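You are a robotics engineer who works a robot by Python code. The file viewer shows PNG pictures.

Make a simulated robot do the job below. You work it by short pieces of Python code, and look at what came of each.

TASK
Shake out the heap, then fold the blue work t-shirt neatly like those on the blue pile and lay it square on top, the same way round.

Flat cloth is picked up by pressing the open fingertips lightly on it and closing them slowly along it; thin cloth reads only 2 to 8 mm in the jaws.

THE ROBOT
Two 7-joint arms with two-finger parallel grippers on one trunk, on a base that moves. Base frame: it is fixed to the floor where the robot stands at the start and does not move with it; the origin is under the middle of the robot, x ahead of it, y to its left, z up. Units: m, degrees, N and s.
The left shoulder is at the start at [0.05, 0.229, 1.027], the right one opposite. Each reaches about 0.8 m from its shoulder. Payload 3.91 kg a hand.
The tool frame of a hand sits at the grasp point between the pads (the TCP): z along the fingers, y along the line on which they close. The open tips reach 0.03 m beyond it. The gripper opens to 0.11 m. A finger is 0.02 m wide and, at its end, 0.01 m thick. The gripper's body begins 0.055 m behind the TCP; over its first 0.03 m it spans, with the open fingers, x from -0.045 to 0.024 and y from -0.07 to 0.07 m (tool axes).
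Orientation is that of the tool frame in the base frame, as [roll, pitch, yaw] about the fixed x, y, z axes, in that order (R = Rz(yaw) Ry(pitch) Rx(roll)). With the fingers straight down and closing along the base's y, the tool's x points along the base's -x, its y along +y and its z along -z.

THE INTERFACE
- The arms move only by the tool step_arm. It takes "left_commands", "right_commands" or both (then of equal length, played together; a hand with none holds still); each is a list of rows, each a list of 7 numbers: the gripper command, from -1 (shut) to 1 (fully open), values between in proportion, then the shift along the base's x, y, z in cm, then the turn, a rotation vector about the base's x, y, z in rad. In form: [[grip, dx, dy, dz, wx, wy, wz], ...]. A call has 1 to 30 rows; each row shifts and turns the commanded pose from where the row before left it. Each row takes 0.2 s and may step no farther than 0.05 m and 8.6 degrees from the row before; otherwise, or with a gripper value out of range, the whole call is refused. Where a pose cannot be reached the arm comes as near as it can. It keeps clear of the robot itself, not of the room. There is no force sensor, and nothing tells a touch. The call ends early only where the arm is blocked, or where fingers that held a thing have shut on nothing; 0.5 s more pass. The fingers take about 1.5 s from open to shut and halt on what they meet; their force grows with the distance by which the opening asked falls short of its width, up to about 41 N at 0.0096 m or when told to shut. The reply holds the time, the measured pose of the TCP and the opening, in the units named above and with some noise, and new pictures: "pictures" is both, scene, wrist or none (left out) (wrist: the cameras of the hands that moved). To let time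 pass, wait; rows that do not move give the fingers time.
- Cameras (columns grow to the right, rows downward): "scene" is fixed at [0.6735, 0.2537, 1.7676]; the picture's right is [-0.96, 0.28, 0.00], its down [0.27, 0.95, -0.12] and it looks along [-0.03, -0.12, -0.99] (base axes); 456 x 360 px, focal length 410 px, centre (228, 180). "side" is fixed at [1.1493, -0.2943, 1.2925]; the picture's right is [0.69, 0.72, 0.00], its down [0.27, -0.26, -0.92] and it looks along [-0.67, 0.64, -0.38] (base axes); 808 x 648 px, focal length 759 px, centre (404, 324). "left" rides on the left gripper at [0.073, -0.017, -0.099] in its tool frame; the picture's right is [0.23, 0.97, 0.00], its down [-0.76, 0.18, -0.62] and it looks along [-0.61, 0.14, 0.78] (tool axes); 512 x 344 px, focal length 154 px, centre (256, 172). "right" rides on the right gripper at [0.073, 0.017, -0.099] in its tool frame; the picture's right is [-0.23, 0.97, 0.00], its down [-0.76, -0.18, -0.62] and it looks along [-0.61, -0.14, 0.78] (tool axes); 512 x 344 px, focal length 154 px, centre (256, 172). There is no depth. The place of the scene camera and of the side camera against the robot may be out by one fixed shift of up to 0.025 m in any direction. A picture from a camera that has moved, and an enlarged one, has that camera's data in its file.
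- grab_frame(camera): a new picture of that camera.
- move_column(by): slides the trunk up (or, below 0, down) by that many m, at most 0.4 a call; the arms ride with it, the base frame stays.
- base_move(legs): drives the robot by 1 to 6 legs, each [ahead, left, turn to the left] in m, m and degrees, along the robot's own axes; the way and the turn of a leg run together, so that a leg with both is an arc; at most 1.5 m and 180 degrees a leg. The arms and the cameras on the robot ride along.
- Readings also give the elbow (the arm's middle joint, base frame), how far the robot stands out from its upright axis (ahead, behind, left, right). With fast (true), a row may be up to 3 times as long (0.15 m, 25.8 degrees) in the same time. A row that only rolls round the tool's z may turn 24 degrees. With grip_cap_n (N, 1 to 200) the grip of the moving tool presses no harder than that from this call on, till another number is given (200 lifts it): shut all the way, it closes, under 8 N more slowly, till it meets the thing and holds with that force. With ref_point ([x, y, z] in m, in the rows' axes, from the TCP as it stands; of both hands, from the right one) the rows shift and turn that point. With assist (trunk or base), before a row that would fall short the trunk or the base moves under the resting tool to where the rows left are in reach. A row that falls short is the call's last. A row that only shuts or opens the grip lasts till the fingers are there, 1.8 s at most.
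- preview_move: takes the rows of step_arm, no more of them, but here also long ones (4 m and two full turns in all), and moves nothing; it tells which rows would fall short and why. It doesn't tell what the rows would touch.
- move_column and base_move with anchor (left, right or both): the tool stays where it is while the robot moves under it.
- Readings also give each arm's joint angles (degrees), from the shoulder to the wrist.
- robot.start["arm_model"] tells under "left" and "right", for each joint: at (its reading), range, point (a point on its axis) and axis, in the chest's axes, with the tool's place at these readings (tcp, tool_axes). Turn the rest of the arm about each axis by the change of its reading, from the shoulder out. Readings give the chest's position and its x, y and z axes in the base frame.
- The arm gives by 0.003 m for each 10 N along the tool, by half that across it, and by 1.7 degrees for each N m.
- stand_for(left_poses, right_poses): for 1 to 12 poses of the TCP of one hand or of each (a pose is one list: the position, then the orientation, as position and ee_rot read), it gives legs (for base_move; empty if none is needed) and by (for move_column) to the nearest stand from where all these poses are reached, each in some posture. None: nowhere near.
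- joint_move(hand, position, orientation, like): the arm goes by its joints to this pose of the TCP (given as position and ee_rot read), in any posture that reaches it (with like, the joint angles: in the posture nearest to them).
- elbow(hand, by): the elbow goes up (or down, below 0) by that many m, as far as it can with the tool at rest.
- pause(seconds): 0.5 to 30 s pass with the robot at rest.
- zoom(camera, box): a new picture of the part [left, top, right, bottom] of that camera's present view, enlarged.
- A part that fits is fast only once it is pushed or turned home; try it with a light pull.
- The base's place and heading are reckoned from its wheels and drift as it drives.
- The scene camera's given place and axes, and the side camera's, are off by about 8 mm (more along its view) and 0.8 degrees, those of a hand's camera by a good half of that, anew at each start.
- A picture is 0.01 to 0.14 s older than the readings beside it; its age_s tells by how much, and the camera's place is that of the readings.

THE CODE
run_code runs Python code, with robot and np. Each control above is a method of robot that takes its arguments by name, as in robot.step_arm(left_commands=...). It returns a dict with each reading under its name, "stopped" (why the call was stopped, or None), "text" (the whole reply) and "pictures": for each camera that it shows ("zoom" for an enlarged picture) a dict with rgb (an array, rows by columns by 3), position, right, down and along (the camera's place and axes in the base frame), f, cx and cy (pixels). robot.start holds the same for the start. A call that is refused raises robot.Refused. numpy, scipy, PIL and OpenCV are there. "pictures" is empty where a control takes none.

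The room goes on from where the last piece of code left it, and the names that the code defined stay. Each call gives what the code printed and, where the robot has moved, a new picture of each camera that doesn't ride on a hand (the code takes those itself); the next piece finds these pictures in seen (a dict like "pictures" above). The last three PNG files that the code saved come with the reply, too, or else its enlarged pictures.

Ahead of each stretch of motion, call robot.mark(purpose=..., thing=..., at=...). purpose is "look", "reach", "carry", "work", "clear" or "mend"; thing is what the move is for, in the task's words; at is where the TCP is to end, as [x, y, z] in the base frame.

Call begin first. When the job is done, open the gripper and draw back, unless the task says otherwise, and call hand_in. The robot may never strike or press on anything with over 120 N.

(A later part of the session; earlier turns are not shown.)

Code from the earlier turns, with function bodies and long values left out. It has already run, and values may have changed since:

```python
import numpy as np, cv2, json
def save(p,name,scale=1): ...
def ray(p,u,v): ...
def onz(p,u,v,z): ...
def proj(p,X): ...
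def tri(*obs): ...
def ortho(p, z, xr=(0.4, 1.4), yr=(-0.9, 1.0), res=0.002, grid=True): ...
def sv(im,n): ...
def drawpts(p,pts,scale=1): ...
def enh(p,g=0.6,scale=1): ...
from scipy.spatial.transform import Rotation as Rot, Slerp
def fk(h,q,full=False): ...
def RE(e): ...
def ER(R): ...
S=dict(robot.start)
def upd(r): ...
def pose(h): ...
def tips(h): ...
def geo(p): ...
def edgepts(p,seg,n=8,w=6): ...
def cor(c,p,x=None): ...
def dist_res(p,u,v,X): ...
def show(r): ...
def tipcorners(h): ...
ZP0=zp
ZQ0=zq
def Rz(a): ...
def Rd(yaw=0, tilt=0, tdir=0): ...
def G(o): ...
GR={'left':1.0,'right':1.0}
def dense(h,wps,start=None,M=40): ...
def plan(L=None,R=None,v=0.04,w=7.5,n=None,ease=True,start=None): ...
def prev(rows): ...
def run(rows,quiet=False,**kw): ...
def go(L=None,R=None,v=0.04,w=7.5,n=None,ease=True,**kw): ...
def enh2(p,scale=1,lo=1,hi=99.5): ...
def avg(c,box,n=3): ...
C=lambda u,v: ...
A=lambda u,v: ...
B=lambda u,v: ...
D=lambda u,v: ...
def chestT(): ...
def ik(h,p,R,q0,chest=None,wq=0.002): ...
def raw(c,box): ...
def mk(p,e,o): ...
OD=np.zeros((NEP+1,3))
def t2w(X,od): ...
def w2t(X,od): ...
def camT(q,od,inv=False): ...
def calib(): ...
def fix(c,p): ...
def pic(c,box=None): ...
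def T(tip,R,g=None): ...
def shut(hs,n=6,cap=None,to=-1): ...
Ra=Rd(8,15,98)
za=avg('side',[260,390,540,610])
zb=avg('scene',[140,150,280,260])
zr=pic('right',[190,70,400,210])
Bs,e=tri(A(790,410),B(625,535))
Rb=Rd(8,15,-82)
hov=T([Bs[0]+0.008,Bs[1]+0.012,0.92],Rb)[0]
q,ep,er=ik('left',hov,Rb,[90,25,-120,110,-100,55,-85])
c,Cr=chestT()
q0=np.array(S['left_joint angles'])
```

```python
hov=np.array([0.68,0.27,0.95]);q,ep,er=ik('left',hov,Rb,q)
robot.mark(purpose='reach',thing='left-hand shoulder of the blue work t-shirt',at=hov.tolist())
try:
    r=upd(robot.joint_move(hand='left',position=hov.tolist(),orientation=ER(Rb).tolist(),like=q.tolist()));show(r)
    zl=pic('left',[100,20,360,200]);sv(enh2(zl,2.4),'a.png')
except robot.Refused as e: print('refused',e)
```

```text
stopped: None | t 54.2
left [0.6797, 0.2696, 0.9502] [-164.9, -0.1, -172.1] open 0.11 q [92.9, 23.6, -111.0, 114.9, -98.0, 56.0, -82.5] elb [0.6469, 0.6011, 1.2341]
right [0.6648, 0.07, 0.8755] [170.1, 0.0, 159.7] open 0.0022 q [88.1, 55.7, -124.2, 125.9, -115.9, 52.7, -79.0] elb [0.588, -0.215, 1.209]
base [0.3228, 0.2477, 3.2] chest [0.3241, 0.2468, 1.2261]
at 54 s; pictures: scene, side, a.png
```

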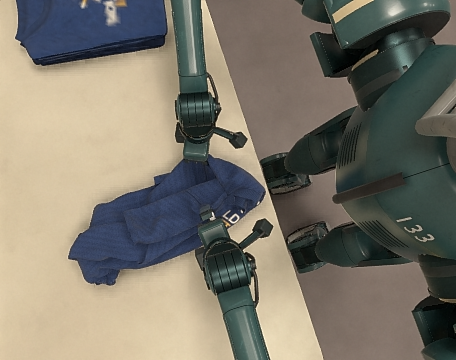

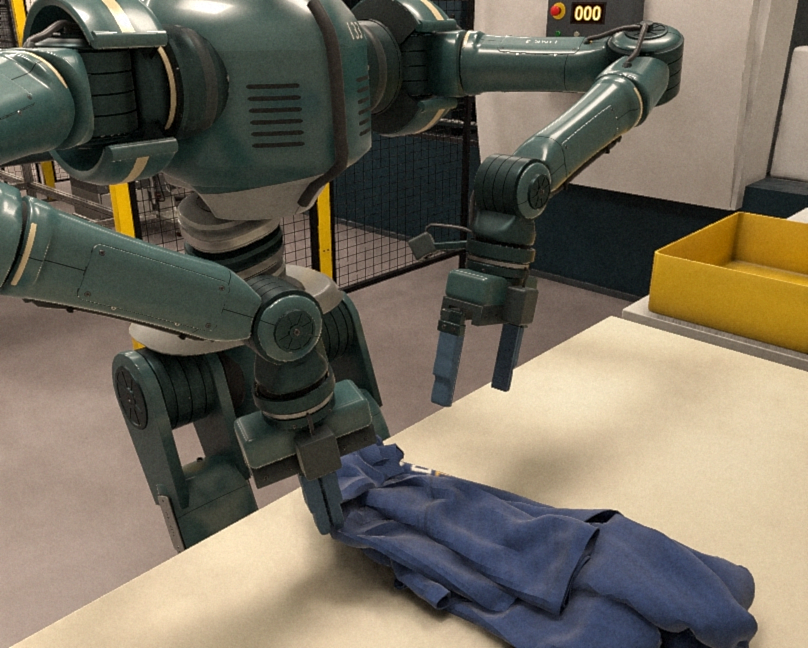

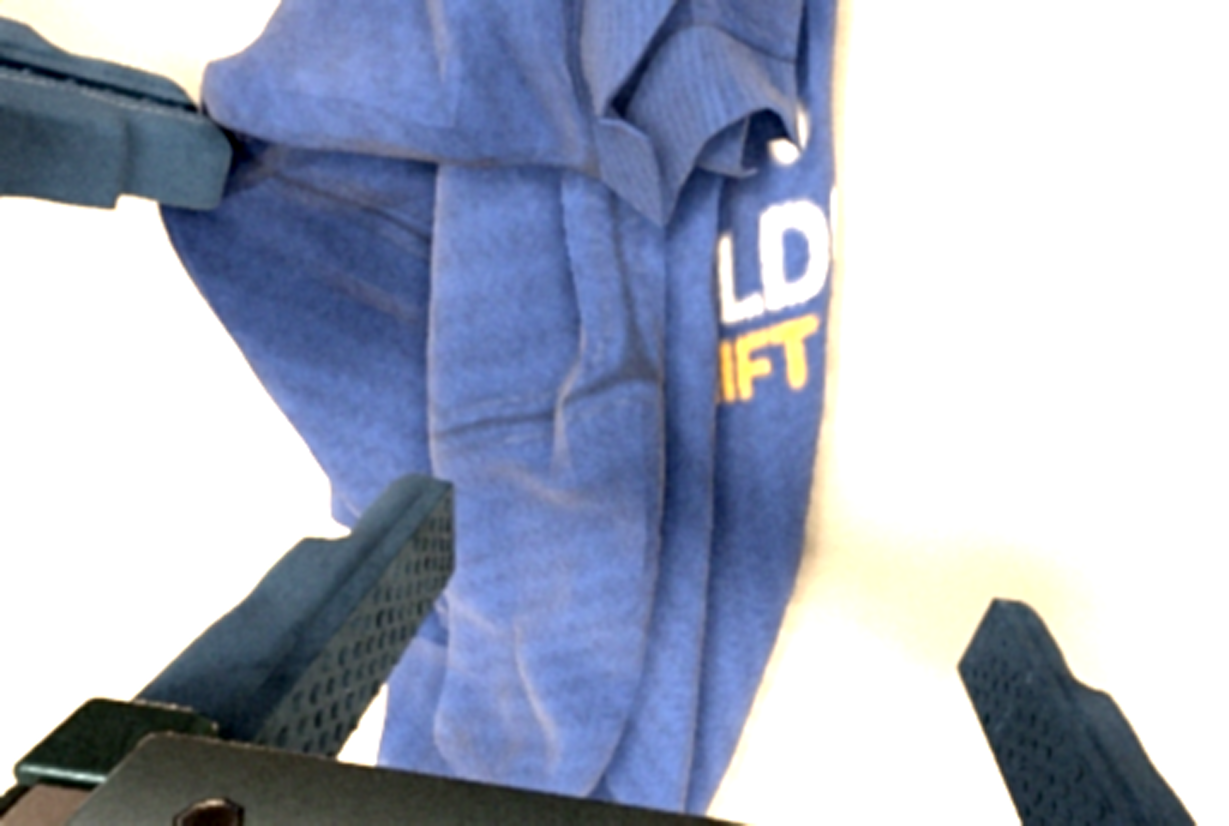

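```python
E=lambda u,v:(zl,u/2.4,v/2.4)
print('T',tri(E(640,368),B(628,522)),tri(E(640,368),A(790,410)))
print('seam mid',tri(E(560,405),B(522,470)))
print('L letter bottom',tri(E(757,312),B(740,590)))
print('T letter foot',tri(E(797,385),B(705,672)))
print('collar corner',tri(E(663,225),B(747,468)))
for z in [0.835,0.825,0.815,0.805]:
    print(z,'top edge',onz(zl,662/2.4,390/2.4,z),'second edge',onz(zl,713/2.4,390/2.4,z), '| scene top',onz(zb,612/2.6,550/2.6,z),'second',onz(zb,640/2.6,590/2.6,z))
```

```text
T (array([0.6715, 0.2084, 0.8457]), [0.0001, 0.0001]) (array([0.673 , 0.2067, 0.8404]), [0.0003, 0.0003])
seam mid (array([0.6945, 0.1869, 0.8412]), [0.001, 0.001])
L letter bottom (array([0.6472, 0.2327, 0.8345]), [0.0002, 0.0002])
T letter foot (array([0.6617, 0.2507, 0.8273]), [0.0007, 0.0007])
collar corner (array([0.6374, 0.2023, 0.8397]), [0.0001, 0.0001])
0.835 top edge [0.6779 0.2136 0.835 ] second edge [0.6713 0.2282 0.835 ] | scene top [0.6775 0.2139 0.835 ] second [0.673 0.226 0.835]
0.825 top edge [0.6813 0.211  0.825 ] second edge [0.6743 0.2263 0.825 ] | scene top [0.6777 0.2134 0.825 ] second [0.6732 0.2257 0.825 ]
0.815 top edge [0.6846 0.2084 0.815 ] second edge [0.6773 0.2244 0.815 ] | scene top [0.6779 0.2129 0.815 ] second [0.6733 0.2254 0.815 ]
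0.805 top edge [0.688  0.2058 0.805 ] second edge [0.6803 0.2225 0.805 ] | scene top [0.6781 0.2125 0.805 ] second [0.6735 0.225  0.805 ]
at 54 s; pictures: none, as the robot has not moved
```

```python
Rb=Rd(16,12,-74)
tip=np.array([0.684,0.2045,0.823])
robot.mark(purpose='reach',thing='left-hand shoulder of the blue work t-shirt',at=T(tip,Rb)[0].tolist())
r=go(L=[T(tip+[0,0.015,0.055],Rb,G(0.036)),T(tip,Rb,G(0.036))],v=0.018)
za=pic('side',[330,430,500,570]);sv(enh2(za,1.3),'a.png')
y=Rb[:,1].copy();y[2]=0
rows={'left':[[G(0.025),*(y*0.45),0,0,0],[G(0.014),*(y*0.45),0,0,0],[-1,*(y*0.3),0,0,0],[-1,0,0,0,0,0,0]]}
r=run(rows)
za=pic('side',[330,430,500,570]);sv(enh2(za,1.3),'b.png')
zl=pic('left',[170,60,360,200]);sv(enh2(zl,2),'c.png')
```

```text
stopped: None | t 56.3
left [0.6821, 0.2105, 0.8521] [-168.2, 0.0, -163.8] open 0.0363 q [80.9, 7.6, -115.7, 98.2, -108.6, 54.0, -69.0] elb [0.6639, 0.518, 1.169]
right [0.6648, 0.07, 0.8755] [170.1, 0.0, 159.7] open 0.0022 q [88.1, 55.7, -124.2, 125.9, -115.9, 52.7, -79.0] elb [0.588, -0.215, 1.209]
base [0.3228, 0.2477, 3.2] chest [0.3241, 0.2468, 1.2261]
stopped: None | t 57.8
left [0.6793, 0.2221, 0.8517] [-168.1, 0.1, -163.8] open 0.0022 q [81.2, 9.7, -116.3, 100.4, -109.8, 53.6, -68.3] elb [0.663, 0.529, 1.1702]
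right [0.6648, 0.07, 0.8755] [170.1, 0.0, 159.7] open 0.0019 q [88.1, 55.7, -124.2, 125.9, -115.9, 52.7, -79.0] elb [0.588, -0.215, 1.209]
base [0.3228, 0.2477, 3.2] chest [0.3241, 0.2467, 1.2261]
at 58 s; pictures: scene, side, a.png, b.png, c.png
```

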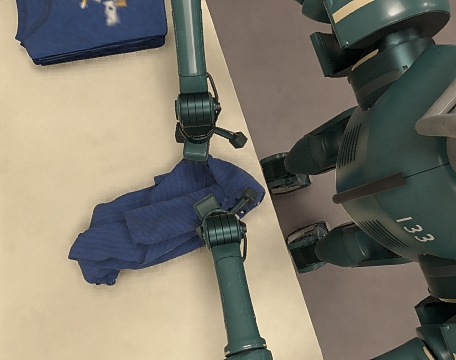

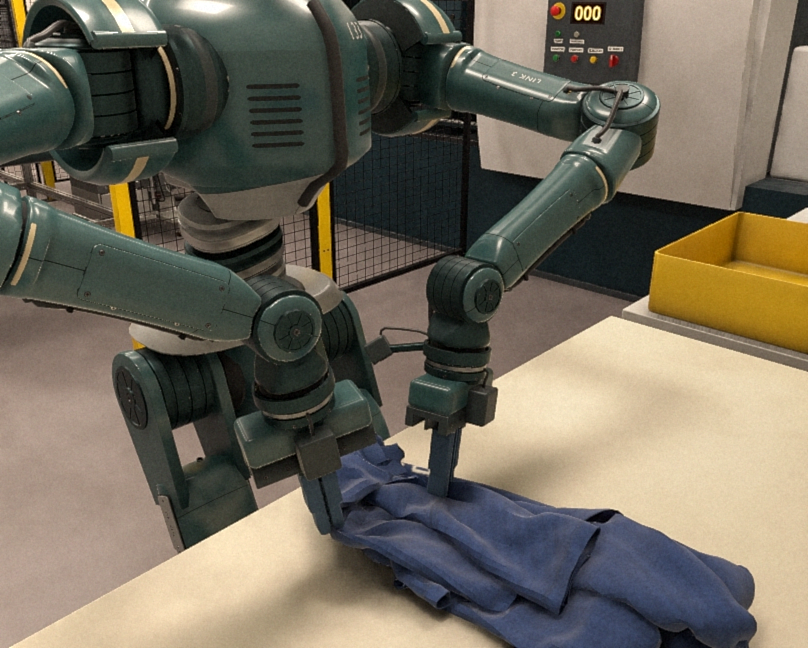

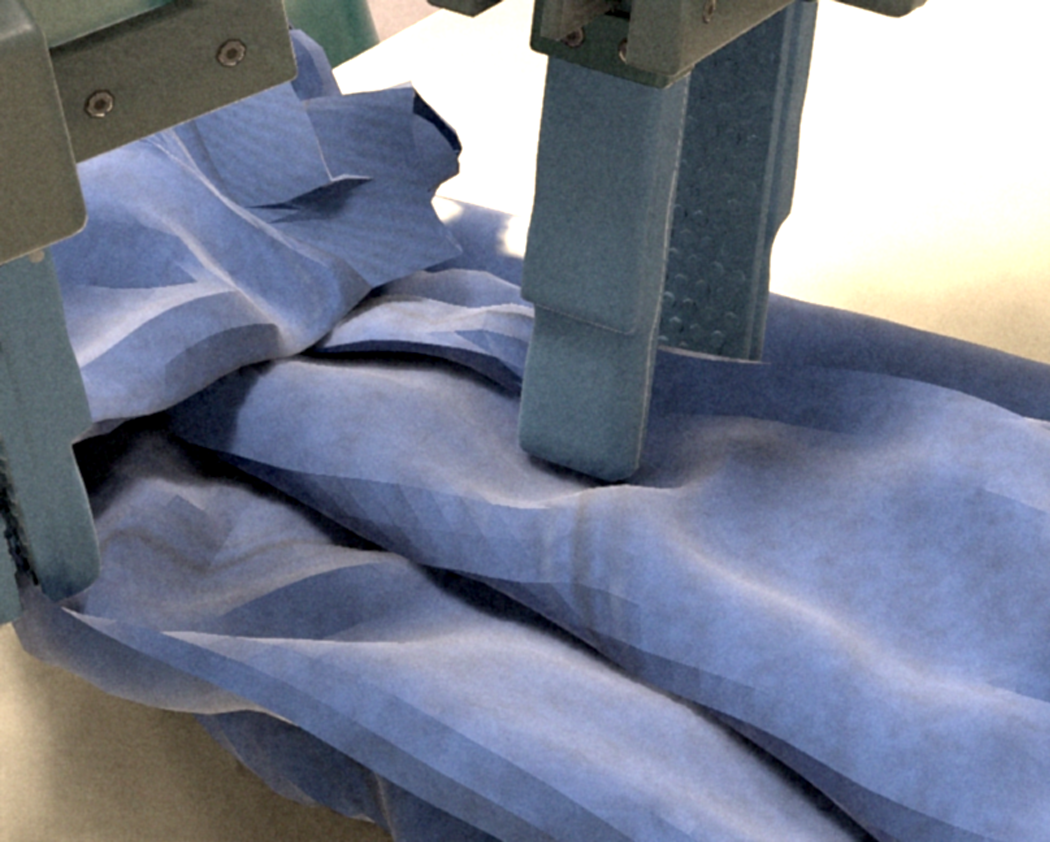

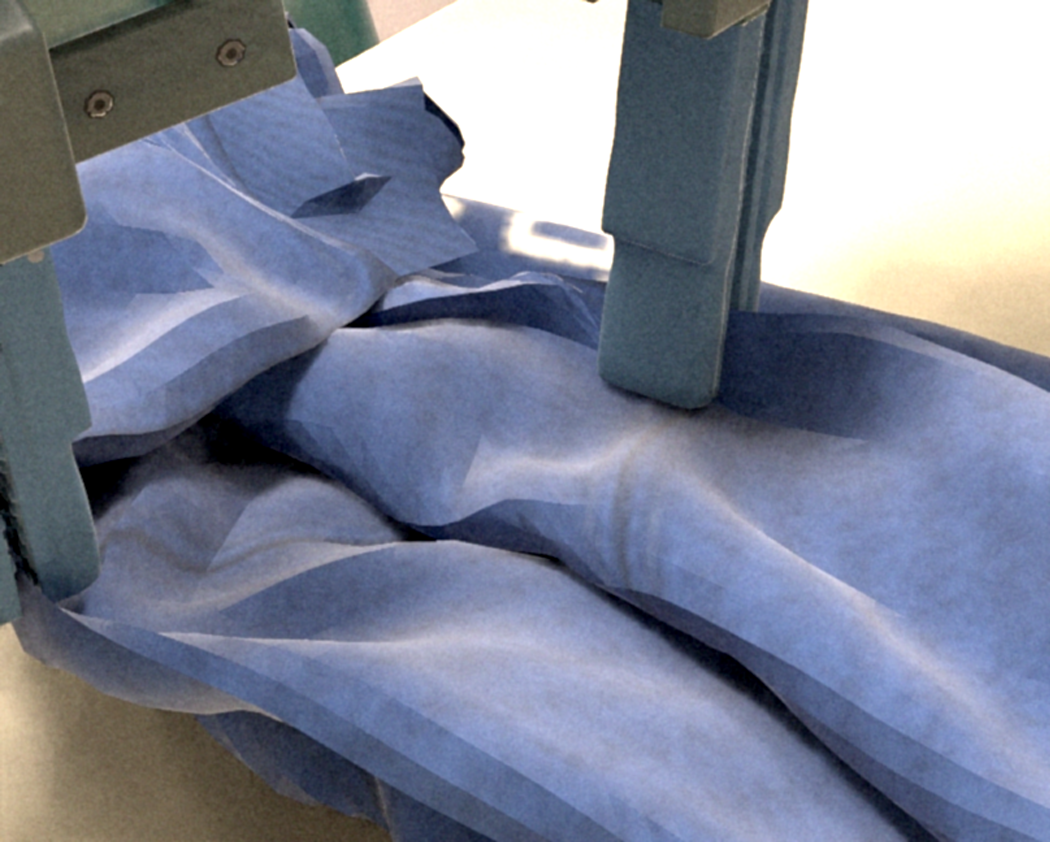

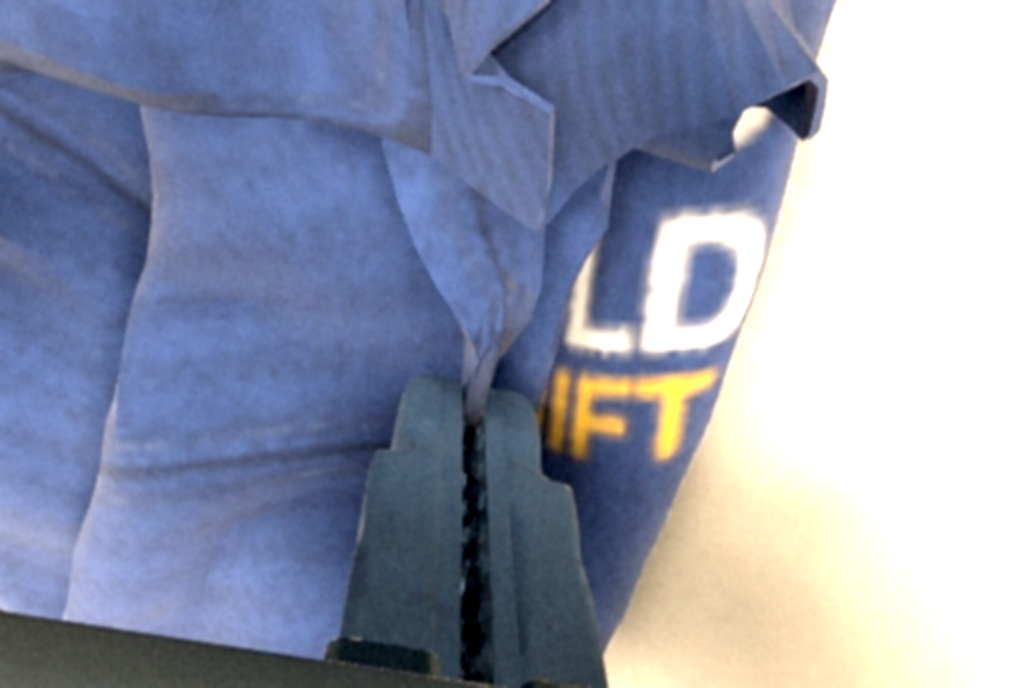

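```python
robot.mark(purpose='work',thing='blue work t-shirt: lift it by both shoulders and spread it',at=[0.78,0.41,1.17])
rows=plan(L=[([0.69,0.27,0.92],Rd(35,8,-50)),([0.74,0.37,1.04],Rd(70,12,0)),([0.77,0.43,1.17],Rd(93,25,3))],
          R=[([0.675,0.07,0.93],Rd(-35,8,50)),([0.745,0.085,1.04],Rd(-66,12,0)),([0.79,0.10,1.17],Rd(-87,25,3))],v=0.035)
p=prev(rows)
if 'every row' in p['text']: r=run(rows)
save(pic('left'),'a.png',2);save(pic('right'),'b.png',2)
```

```text
every row is in reach
stopped: None | t 60.9
left [0.7705, 0.4304, 1.1708] [-155.0, 0.1, -87.2] open 0.0022 q [117.7, 45.2, -99.5, 117.1, -91.7, 82.3, -18.5] elb [0.5571, 0.695, 1.332]
right [0.7907, 0.0998, 1.17] [155.0, 0.1, 93.3] open 0.0019 q [118.3, 47.5, -100.6, 117.4, -91.8, 81.7, -20.4] elb [0.5968, -0.1831, 1.33]
base [0.3228, 0.2477, 3.2] chest [0.3242, 0.2468, 1.2274]
at 61 s; pictures: scene, side, a.png, b.png
```

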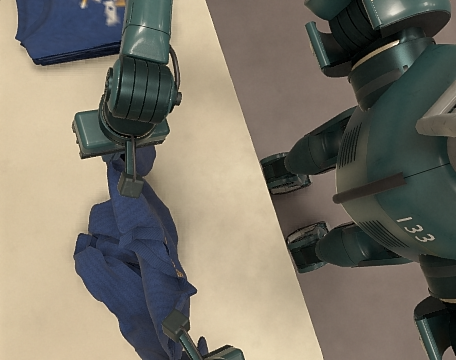

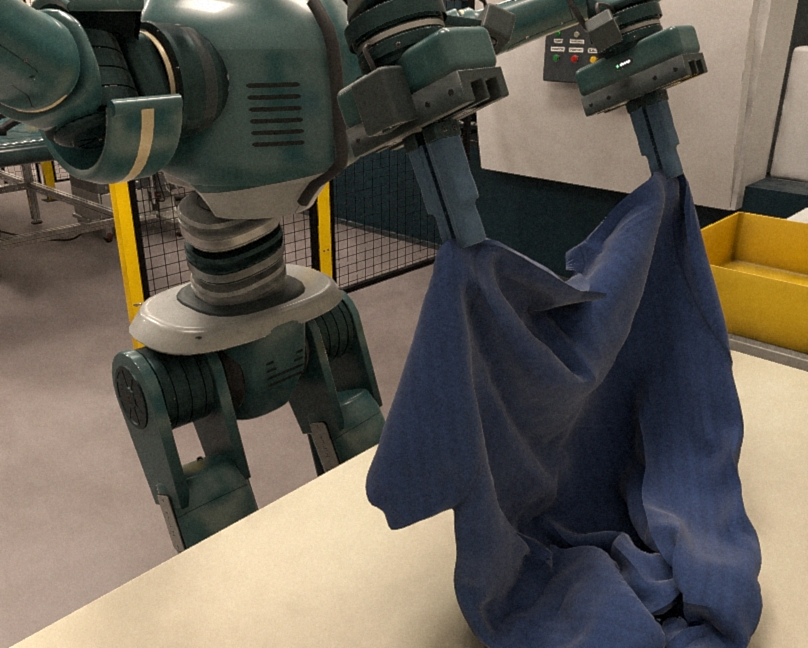

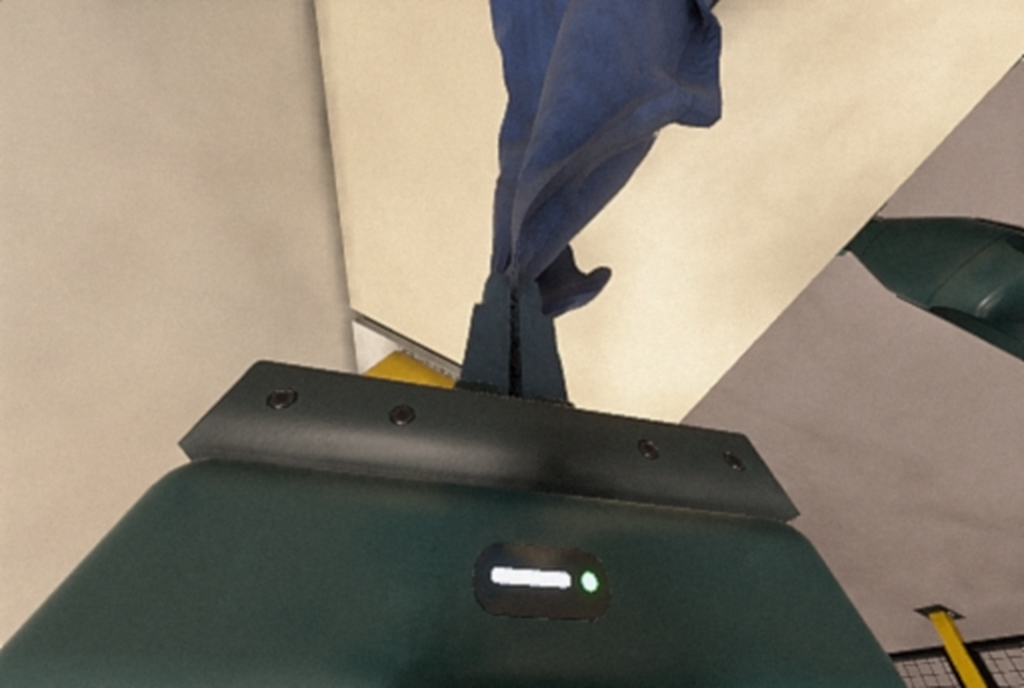

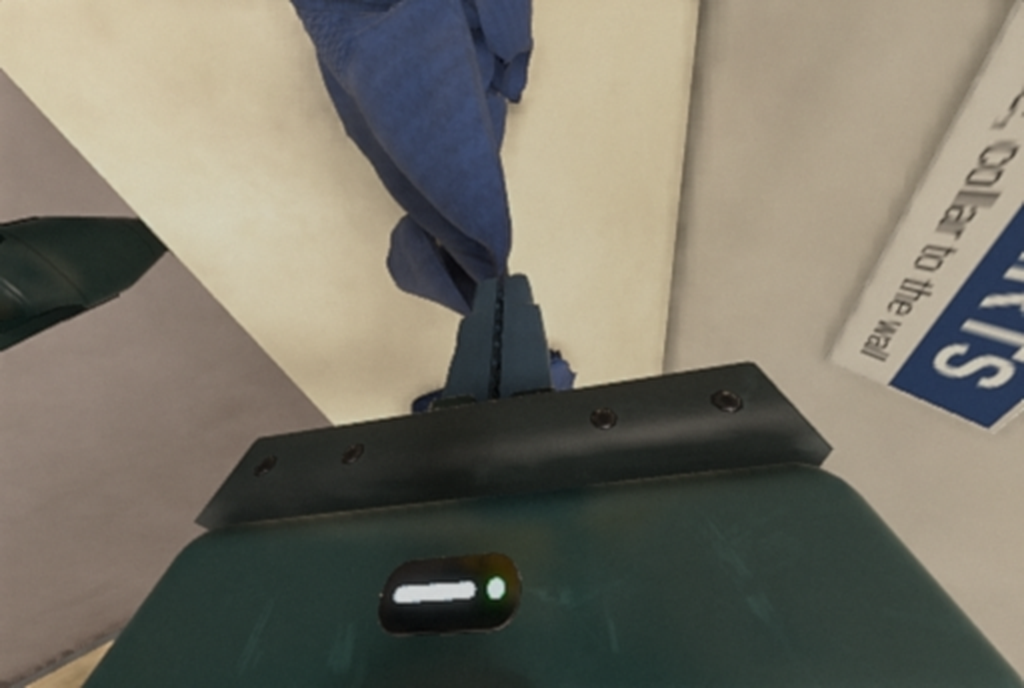

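```python
za=avg('side',[420,150,720,400]);sv(enh2(za,1.6),'a.png')
zb=avg('scene',[70,150,250,360]);sv(enh2(zb,3),'b.png')
```

```text
at 64 s; pictures: a.png, b.png
```

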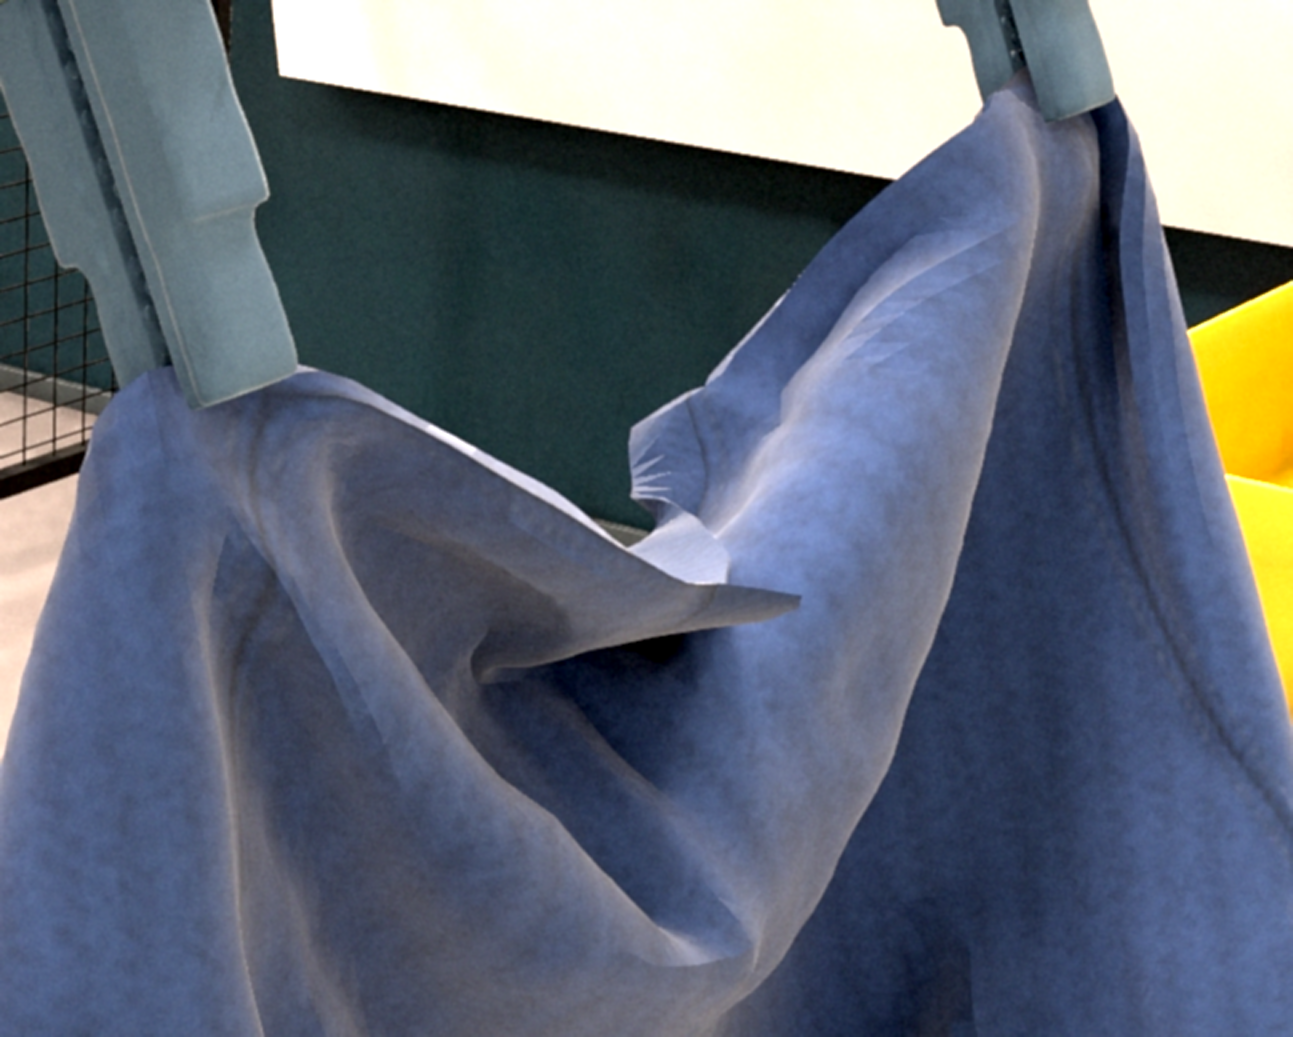

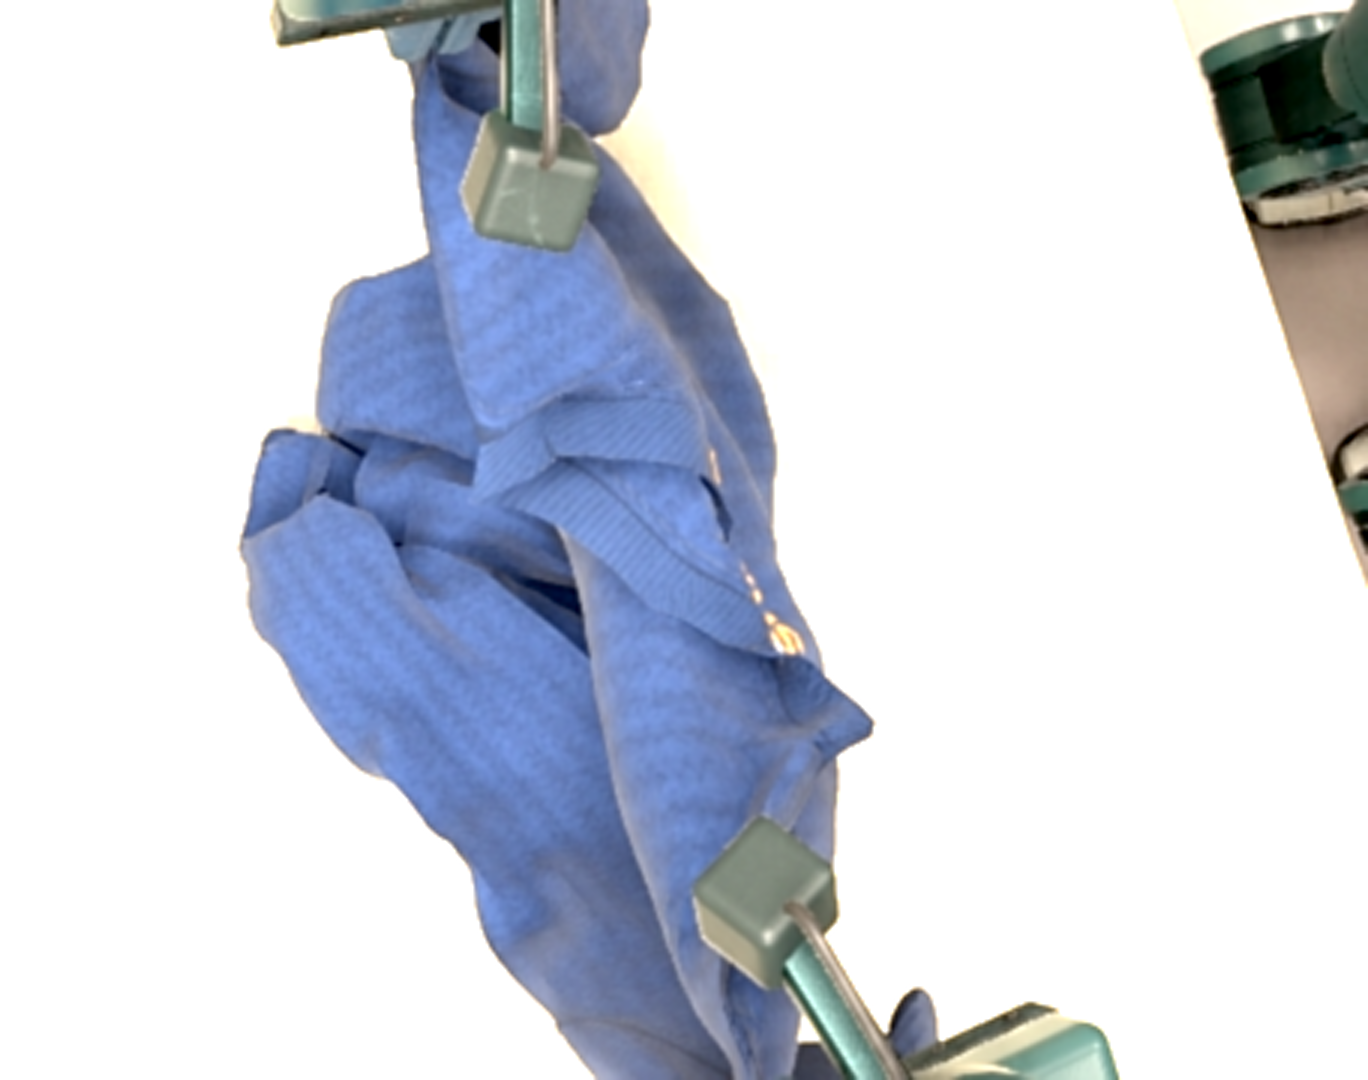

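```python
B3=lambda u,v:(zb,u/3,v/3)
c1,e1=tri(A(800,598),B3(472,498));c2,e2=tri(A(632,428),B3(873,725))
n1,e3=tri(A(700,585),B3(482,440));n2,e4=tri(A(703,388),B3(820,757))
tR=np.mean(tips('right'),0);tL=np.mean(tips('left'),0)
print(c1,e1,c2,e2,n1,e3,n2,e4,tR,tL,sep='\n')
print('seam R',np.linalg.norm(n1-tR),'seam L',np.linalg.norm(n2-tL),'neck',np.linalg.norm(n1-n2),np.linalg.norm(c1-c2))
# pile geometry from scene + right-hand pictures
zp=ZP0;zq=camT(ZQ0,OD[1],True)
Pq=lambda u,v:(zq,u/2.5,v/2.5);Pp=lambda u,v:(zp,u/2.5,v/2.5)
print('pile collar corner',tri(Pq(97,240),Pp(925,747)))
print('pile far-left corner',tri(Pq(203,372),Pp(977,722)))
print('pile near-left',tri(Pq(1042,222),Pp(460,160)))
print('pile print',tri(Pq(527,45),Pp(585,555)))
```

```text
[0.8359 0.2377 1.0786]
[0.0016, 0.0016]
[0.7295 0.3396 1.069 ]
[0.0002, 0.0002]
[0.826  0.22   1.0835]
[0.0001, 0.0001]
[0.7464 0.343  1.0819]
[0.0001, 0.0001]
[0.8034 0.1005 1.1428]
[0.7832 0.4311 1.1436]
seam R 0.135334277001193 seam L 0.11365064901992519 neck 0.14657296096778305 0.1476187731950038
pile collar corner (array([ 1.0212, -0.3087,  0.8393]), [0.0008, 0.0008])
pile far-left corner (array([ 0.9863, -0.2384,  0.8577]), [0.0015, 0.0015])
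pile near-left (array([ 0.681 , -0.2176,  0.8542]), [0.0016, 0.0016])
pile print (array([ 0.847 , -0.3298,  0.8596]), [0.0007, 0.0007])
at 64 s; pictures: none, as the robot has not moved
```

```python
HD=3.0;CC=np.array([0.79,0.27,0])
def pair(cx,cy,z,sep,hd,RL,RR,g=None):
    u=np.array([-np.sin(np.radians(hd)),np.cos(np.radians(hd)),0])*sep/2;c=np.array([cx,cy,z])
    return T(c+u,RL,g),T(c-u,RR,g)
W=[pair(0.82,0.27,1.30,0.39,3,Rd(63,40,3),Rd(-57,40,3)),pair(0.85,0.27,1.49,0.41,3,Rd(33,62,3),Rd(-27,62,3))]
robot.mark(purpose='work',thing='blue work t-shirt: hold it up by both shoulders',at=W[-1][0][0].tolist())
rows=plan(L=[w[0] for w in W],R=[w[1] for w in W],v=0.035)
p=prev(rows)
if 'every row' in p['text']: r=run(rows)
save(pic('left'),'a.png',2);save(pic('right'),'b.png',2)
```

```text
every row is in reach
stopped: None | t 66.4
left [0.8123, 0.472, 1.5038] [-136.4, 49.7, -125.6] open 0.0022 q [141.0, 39.9, -88.1, 89.1, -98.3, 84.6, -100.3] elb [0.508, 0.6701, 1.423]
right [0.8339, 0.0645, 1.5038] [136.4, 50.1, 131.8] open 0.0019 q [141.4, 41.7, -88.5, 89.8, -98.3, 84.4, -101.4] elb [0.5501, -0.161, 1.4189]
base [0.3228, 0.2477, 3.2] chest [0.3243, 0.2468, 1.2273]
at 67 s; pictures: scene, side, a.png, b.png
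```

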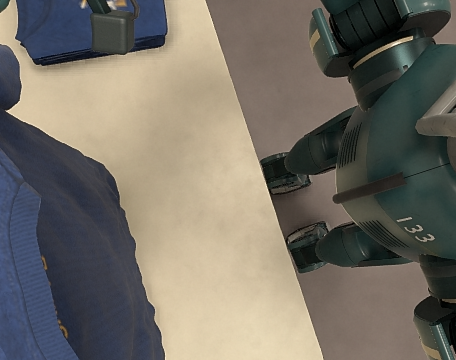

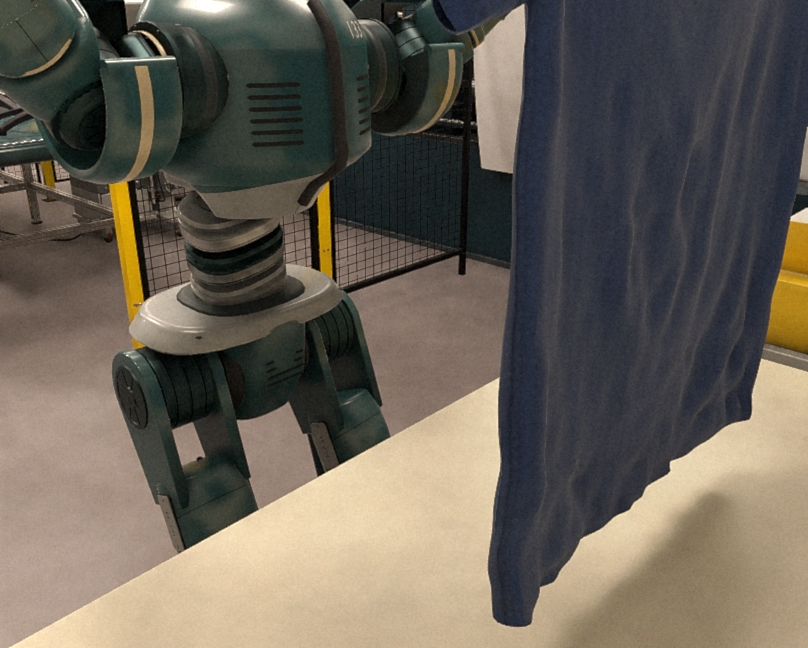

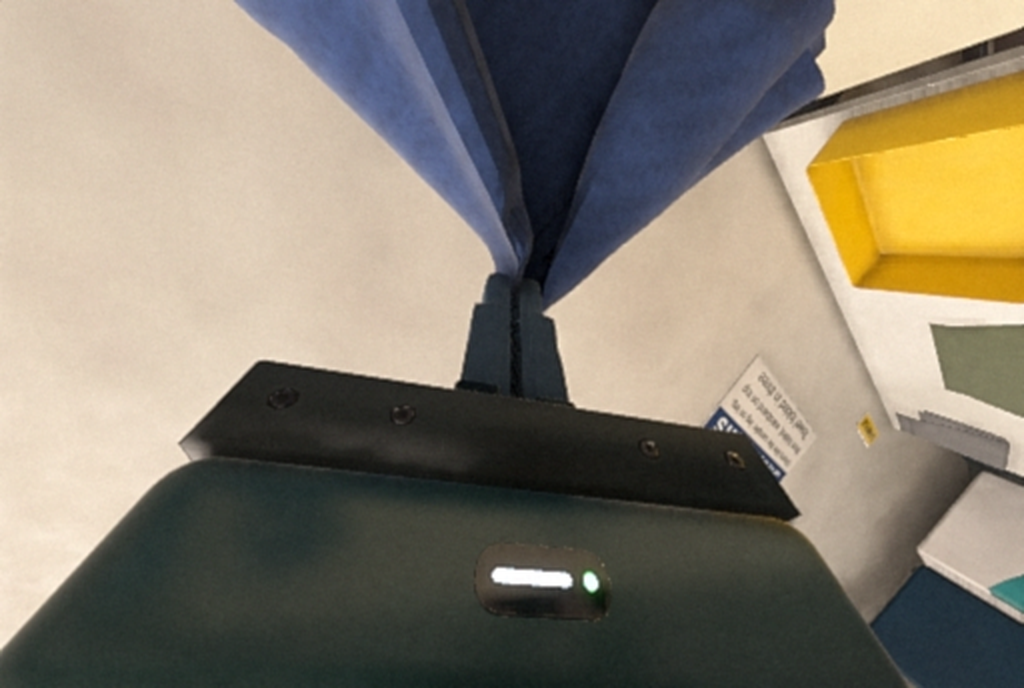

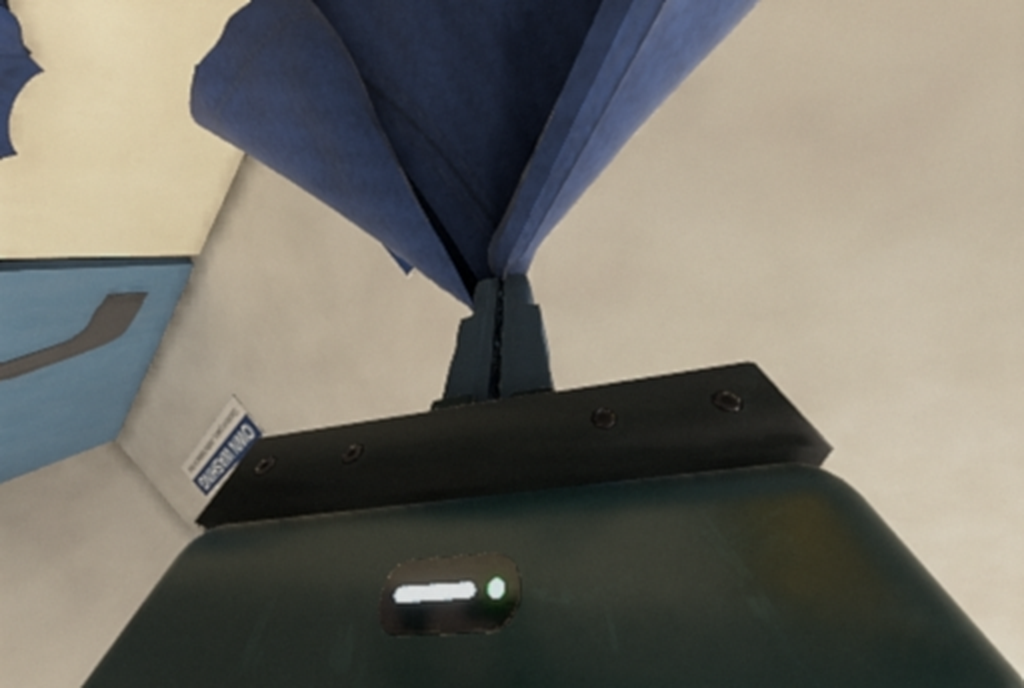

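```python
ps=pic('side')
def onplane(p,u,v,P0,n):
    o,d=ray(p,u,v);return o+d*((np.array(P0)-o)@n)/(d@n)
n=np.array([np.cos(np.radians(3)),np.sin(np.radians(3)),0])
for uv in[(510,625),(750,418),(640,495)]: print(onplane(ps,*uv,[0.85,0.27,0],n))
def emul(w,base):
    b=S['robot x, y, heading'];Rr=Rz(b[2]-base[2])
    return (Rr@(np.array(w[0])-[base[0],base[1],0])+[b[0],b[1],0],Rr@w[1],w[2])
def longrows(L,R,start=None):
    out={}
    for h,W in(('left',L),('right',R)):
        if W is None: continue
        p,Rm=pose(h);rows=[]
        for w in W:
            rows.append([GR[h],*((w[0]-p)*100),*Rot.from_matrix(w[1]@Rm.T).as_rotvec()]);p,Rm=w[0],w[1]
        out[h]=np.round(rows,5).tolist()
    return out
XC=0.83
def lay(y,z,tl,tr,dl,dr,yl=140,yr=45): return pair(XC-0.044*(y-0.2),y,z,0.415,92.5,Rd(yl,tl,dl),Rd(yr,tr,dr))
mid=pair(0.83,0.30,1.49,0.41,33,Rd(63,62,10),Rd(3,65,30))
for th in (25,35,45):
  for y0,y1 in((0.30,0.02),(0.36,-0.02),(0.40,-0.08)):
    base=(0.33,0.0,th)
    W=[lay(y0,1.46,55,72,10,45),lay(y0-0.08,1.25,40,50,0,40),lay((y0+y1)/2,1.05,25,35,-20,25),lay(y1,0.83,15,25,-60,0)]
    W=[mid]+[(emul(a,base),emul(b,base)) for a,b in W]
    r=robot.preview_move(**{h+'_commands':x for h,x in longrows([w[0] for w in W],[w[1] for w in W]).items()})
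    print(th,y0,y1,r['text'][:330])
```

```text
[0.8587 0.1042 0.8351]
[0.8301 0.6491 0.7993]
[0.847 0.327 0.845]
25 0.3 0.02 right hand would fall short: row 2 (row 2: joint 7 at its end (1 is at the shoulder); short by 0.014 m and 2.0 degrees; another posture of the arm reaches the last pose; with assist the robot looks for a place from which the rows are in reach)
25 0.36 -0.02 right hand would fall short: row 2, 3 (row 2: joint 7 at its end (1 is at the shoulder); short by 0.065 m and 6.0 degrees; another posture of the arm reaches the last pose; with assist the robot looks for a place from which the rows are in reach)
25 0.4 -0.08 right hand would fall short: row 2, 3 (row 2: joint 7 at its end (1 is at the shoulder); short by 0.102 m and 9.0 degrees; another posture of the arm reaches the last pose; with assist the robot looks for a place from which the rows are in reach)
35 0.3 0.02 every row is in reach
35 0.36 -0.02 right hand would fall short: row 2 (row 2: joint 7 at its end (1 is at the shoulder); short by 0.006 m and 1.0 degrees; another posture of the arm reaches the last pose; with assist the robot looks for a place from which the rows are in reach)
35 0.4 -0.08 right hand would fall short: row 2, 3 (row 2: the arm is stretched; short by 0.044 m and 5.0 degrees; another posture of the arm reaches the last pose; with assist the robot looks for a place from which the rows are in reach)
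45 0.3 0.02 every row is in reach
45 0.36 -0.02 every row is in reach
45 0.4 -0.08 left hand would fall short: row 5 (row 5: the arm would meet the robot's body; short by 0.053 m and 2.0 degrees; no clear posture reaches the last pose from here; it does with the base -0.071 m ahead and -0.071 to the left; it does with the tool turned by [-15.0, -2.0, 1.0] degrees about the base axes; with assist the robot look
at 70 s; pictures: scene, side
```

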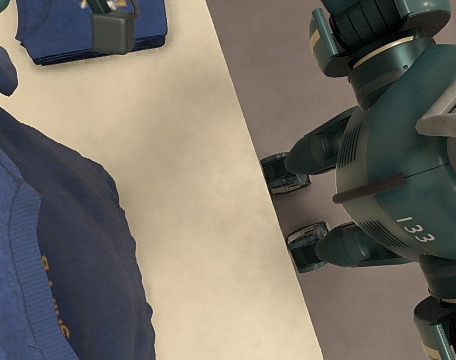

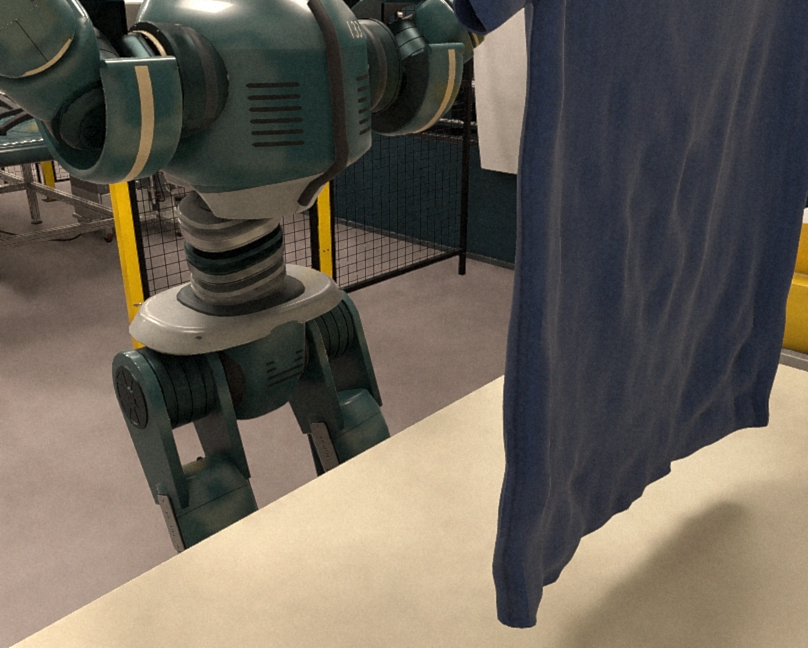

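```python
b=S['robot x, y, heading'];Rbse=Rz(b[2]);bp=np.array([b[0],b[1],0])
za=pic('side',[80,300,400,560])
pts=[(bp+Rbse@np.array([x,y,z]),'%d,%d'%(x*100,z*100)) for x in(-0.05,0,0.05,0.1,0.15) for y in(-0.19,) for z in(0.7,0.78,0.86)]
sv(drawpts(za,pts,1.5),'a.png')
zb=pic('scene',[240,110,400,300])
pts=[(bp+Rbse@np.array([x,y,z]),'%d,%d'%(x*100,y*100)) for x in(0.05,0.1,0.15) for y in(-0.2,-0.15,-0.1,0.1,0.15,0.2) for z in(0.65,)]
sv(drawpts(zb,pts,2.5),'b.png')
```

```text
at 70 s; pictures: a.png, b.png
```

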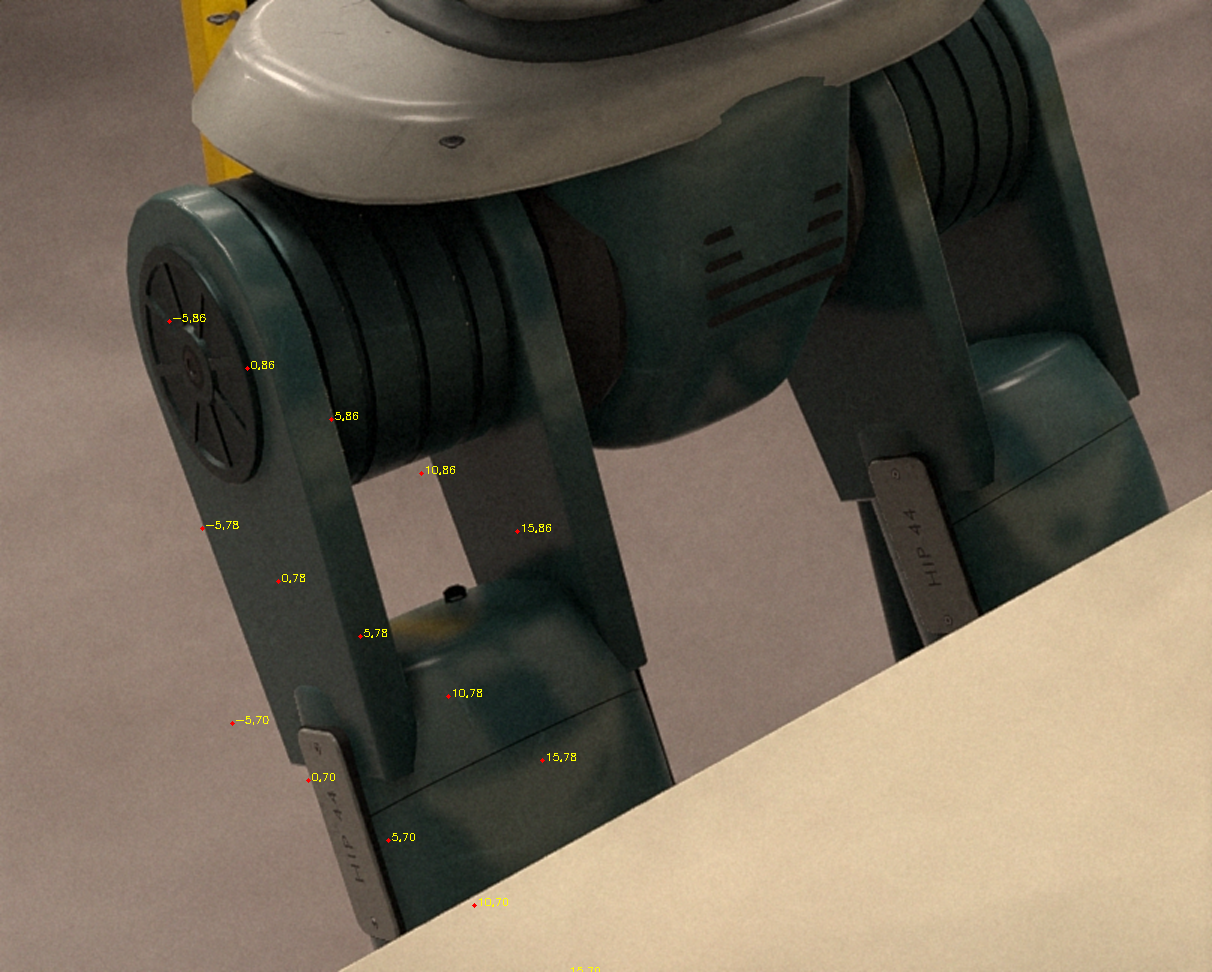

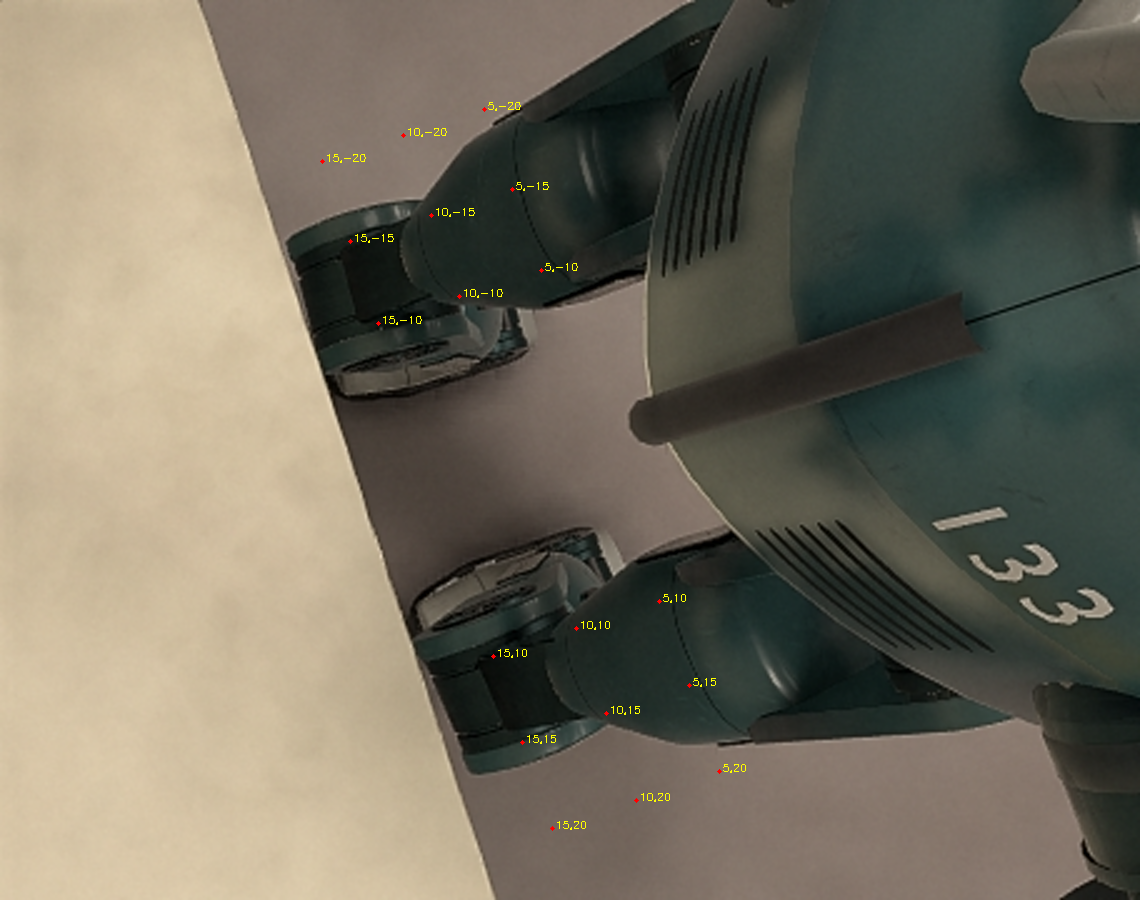

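```python
def leg(x,y,th):
    b=S['robot x, y, heading'];dth=th-b[2];a=np.radians(dth)
    d=Rz(-b[2]-dth/2)@np.array([x-b[0],y-b[1],0])/np.sinc(a/2/np.pi)
    return [round(float(d[0]),4),round(float(d[1]),4),round(float(dth),2)]
B1=(0.315,0.36,42)
def lay(y,z,tl,tr,dl,dr,yl=140,yr=40,sep=0.415): return pair(XC-0.044*(y-0.2),y,z,sep,92.5,Rd(yl,tl,dl),Rd(yr,tr,dr))
W0=lay(0.70,1.48,55,72,10,45)
W1=lay(0.63,1.33,45,58,5,42);W2=lay(0.53,1.14,30,40,-10,30)
e=[(emul(a,B1),emul(b,B1)) for a,b in(W0,W1,W2)]
B2=(0.335,-0.08,42)
W3=lay(-0.02,0.97,22,30,-35,15);W4=lay(-0.11,0.815,15,22,-60,0)
e+=[(emul(a,B2),emul(b,B2)) for a,b in(W3,W4)]
for a,b in e: print(a[0],b[0])
r=robot.preview_move(**{h+'_commands':x for h,x in longrows([w[0] for w in e],[w[1] for w in e]).items()});print(r['text'])
if 'every row' in r['text']:
    robot.mark(purpose='carry',thing='blue work t-shirt: turn it to lay it along the table',at=W0[0][0].tolist())
    r=go(L=[e[0][0]],R=[e[0][1]],v=0.03)
    print(leg(*B1));r=upd(robot.base_move(legs=[leg(*B1)]));show(r)
```

```text
[0.7313 0.3384 1.4972] [1.0589 0.0778 1.4893]
[0.6937 0.2819 1.3512] [1.0204 0.023  1.3459]
[0.6423 0.2007 1.166 ] [ 0.9675 -0.0533  1.163 ]
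[0.5833 0.1119 0.9978] [ 0.9072 -0.1386  0.996 ]
[0.5344 0.0361 0.844 ] [ 0.8589 -0.2102  0.8428]
every row is in reach
stopped: None | t 72.9
left [0.7309, 0.3387, 1.4968] [-132.1, -31.6, -93.7] open 0.0022 q [139.7, 34.9, -77.3, 92.8, -76.4, 80.1, -12.0] elb [0.5198, 0.648, 1.4308]
right [1.0595, 0.0779, 1.4889] [164.3, 71.0, 169.8] open 0.0019 q [122.8, 17.5, -89.1, 37.5, -102.7, 53.2, -152.8] elb [0.6439, -0.0389, 1.3901]
base [0.3228, 0.2477, 3.2] chest [0.3242, 0.2468, 1.2259]
[0.0367, 0.1087, 38.8]
stopped: None | t 75.2
left [0.5745, 0.6838, 1.4973] [-132.2, -31.5, -54.7] open 0.0022 q [139.7, 34.8, -77.3, 92.7, -76.3, 80.2, -12.2] elb [0.216, 0.7921, 1.432]
right [0.9951, 0.6868, 1.4889] [164.6, 71.3, -151.0] open 0.0019 q [122.9, 17.9, -89.3, 38.2, -103.0, 53.0, -152.4] elb [0.7451, 0.3341, 1.3902]
base [0.3146, 0.3531, 42.3] chest [0.3168, 0.3563, 1.2262]
at 75 s; pictures: scene, side
```

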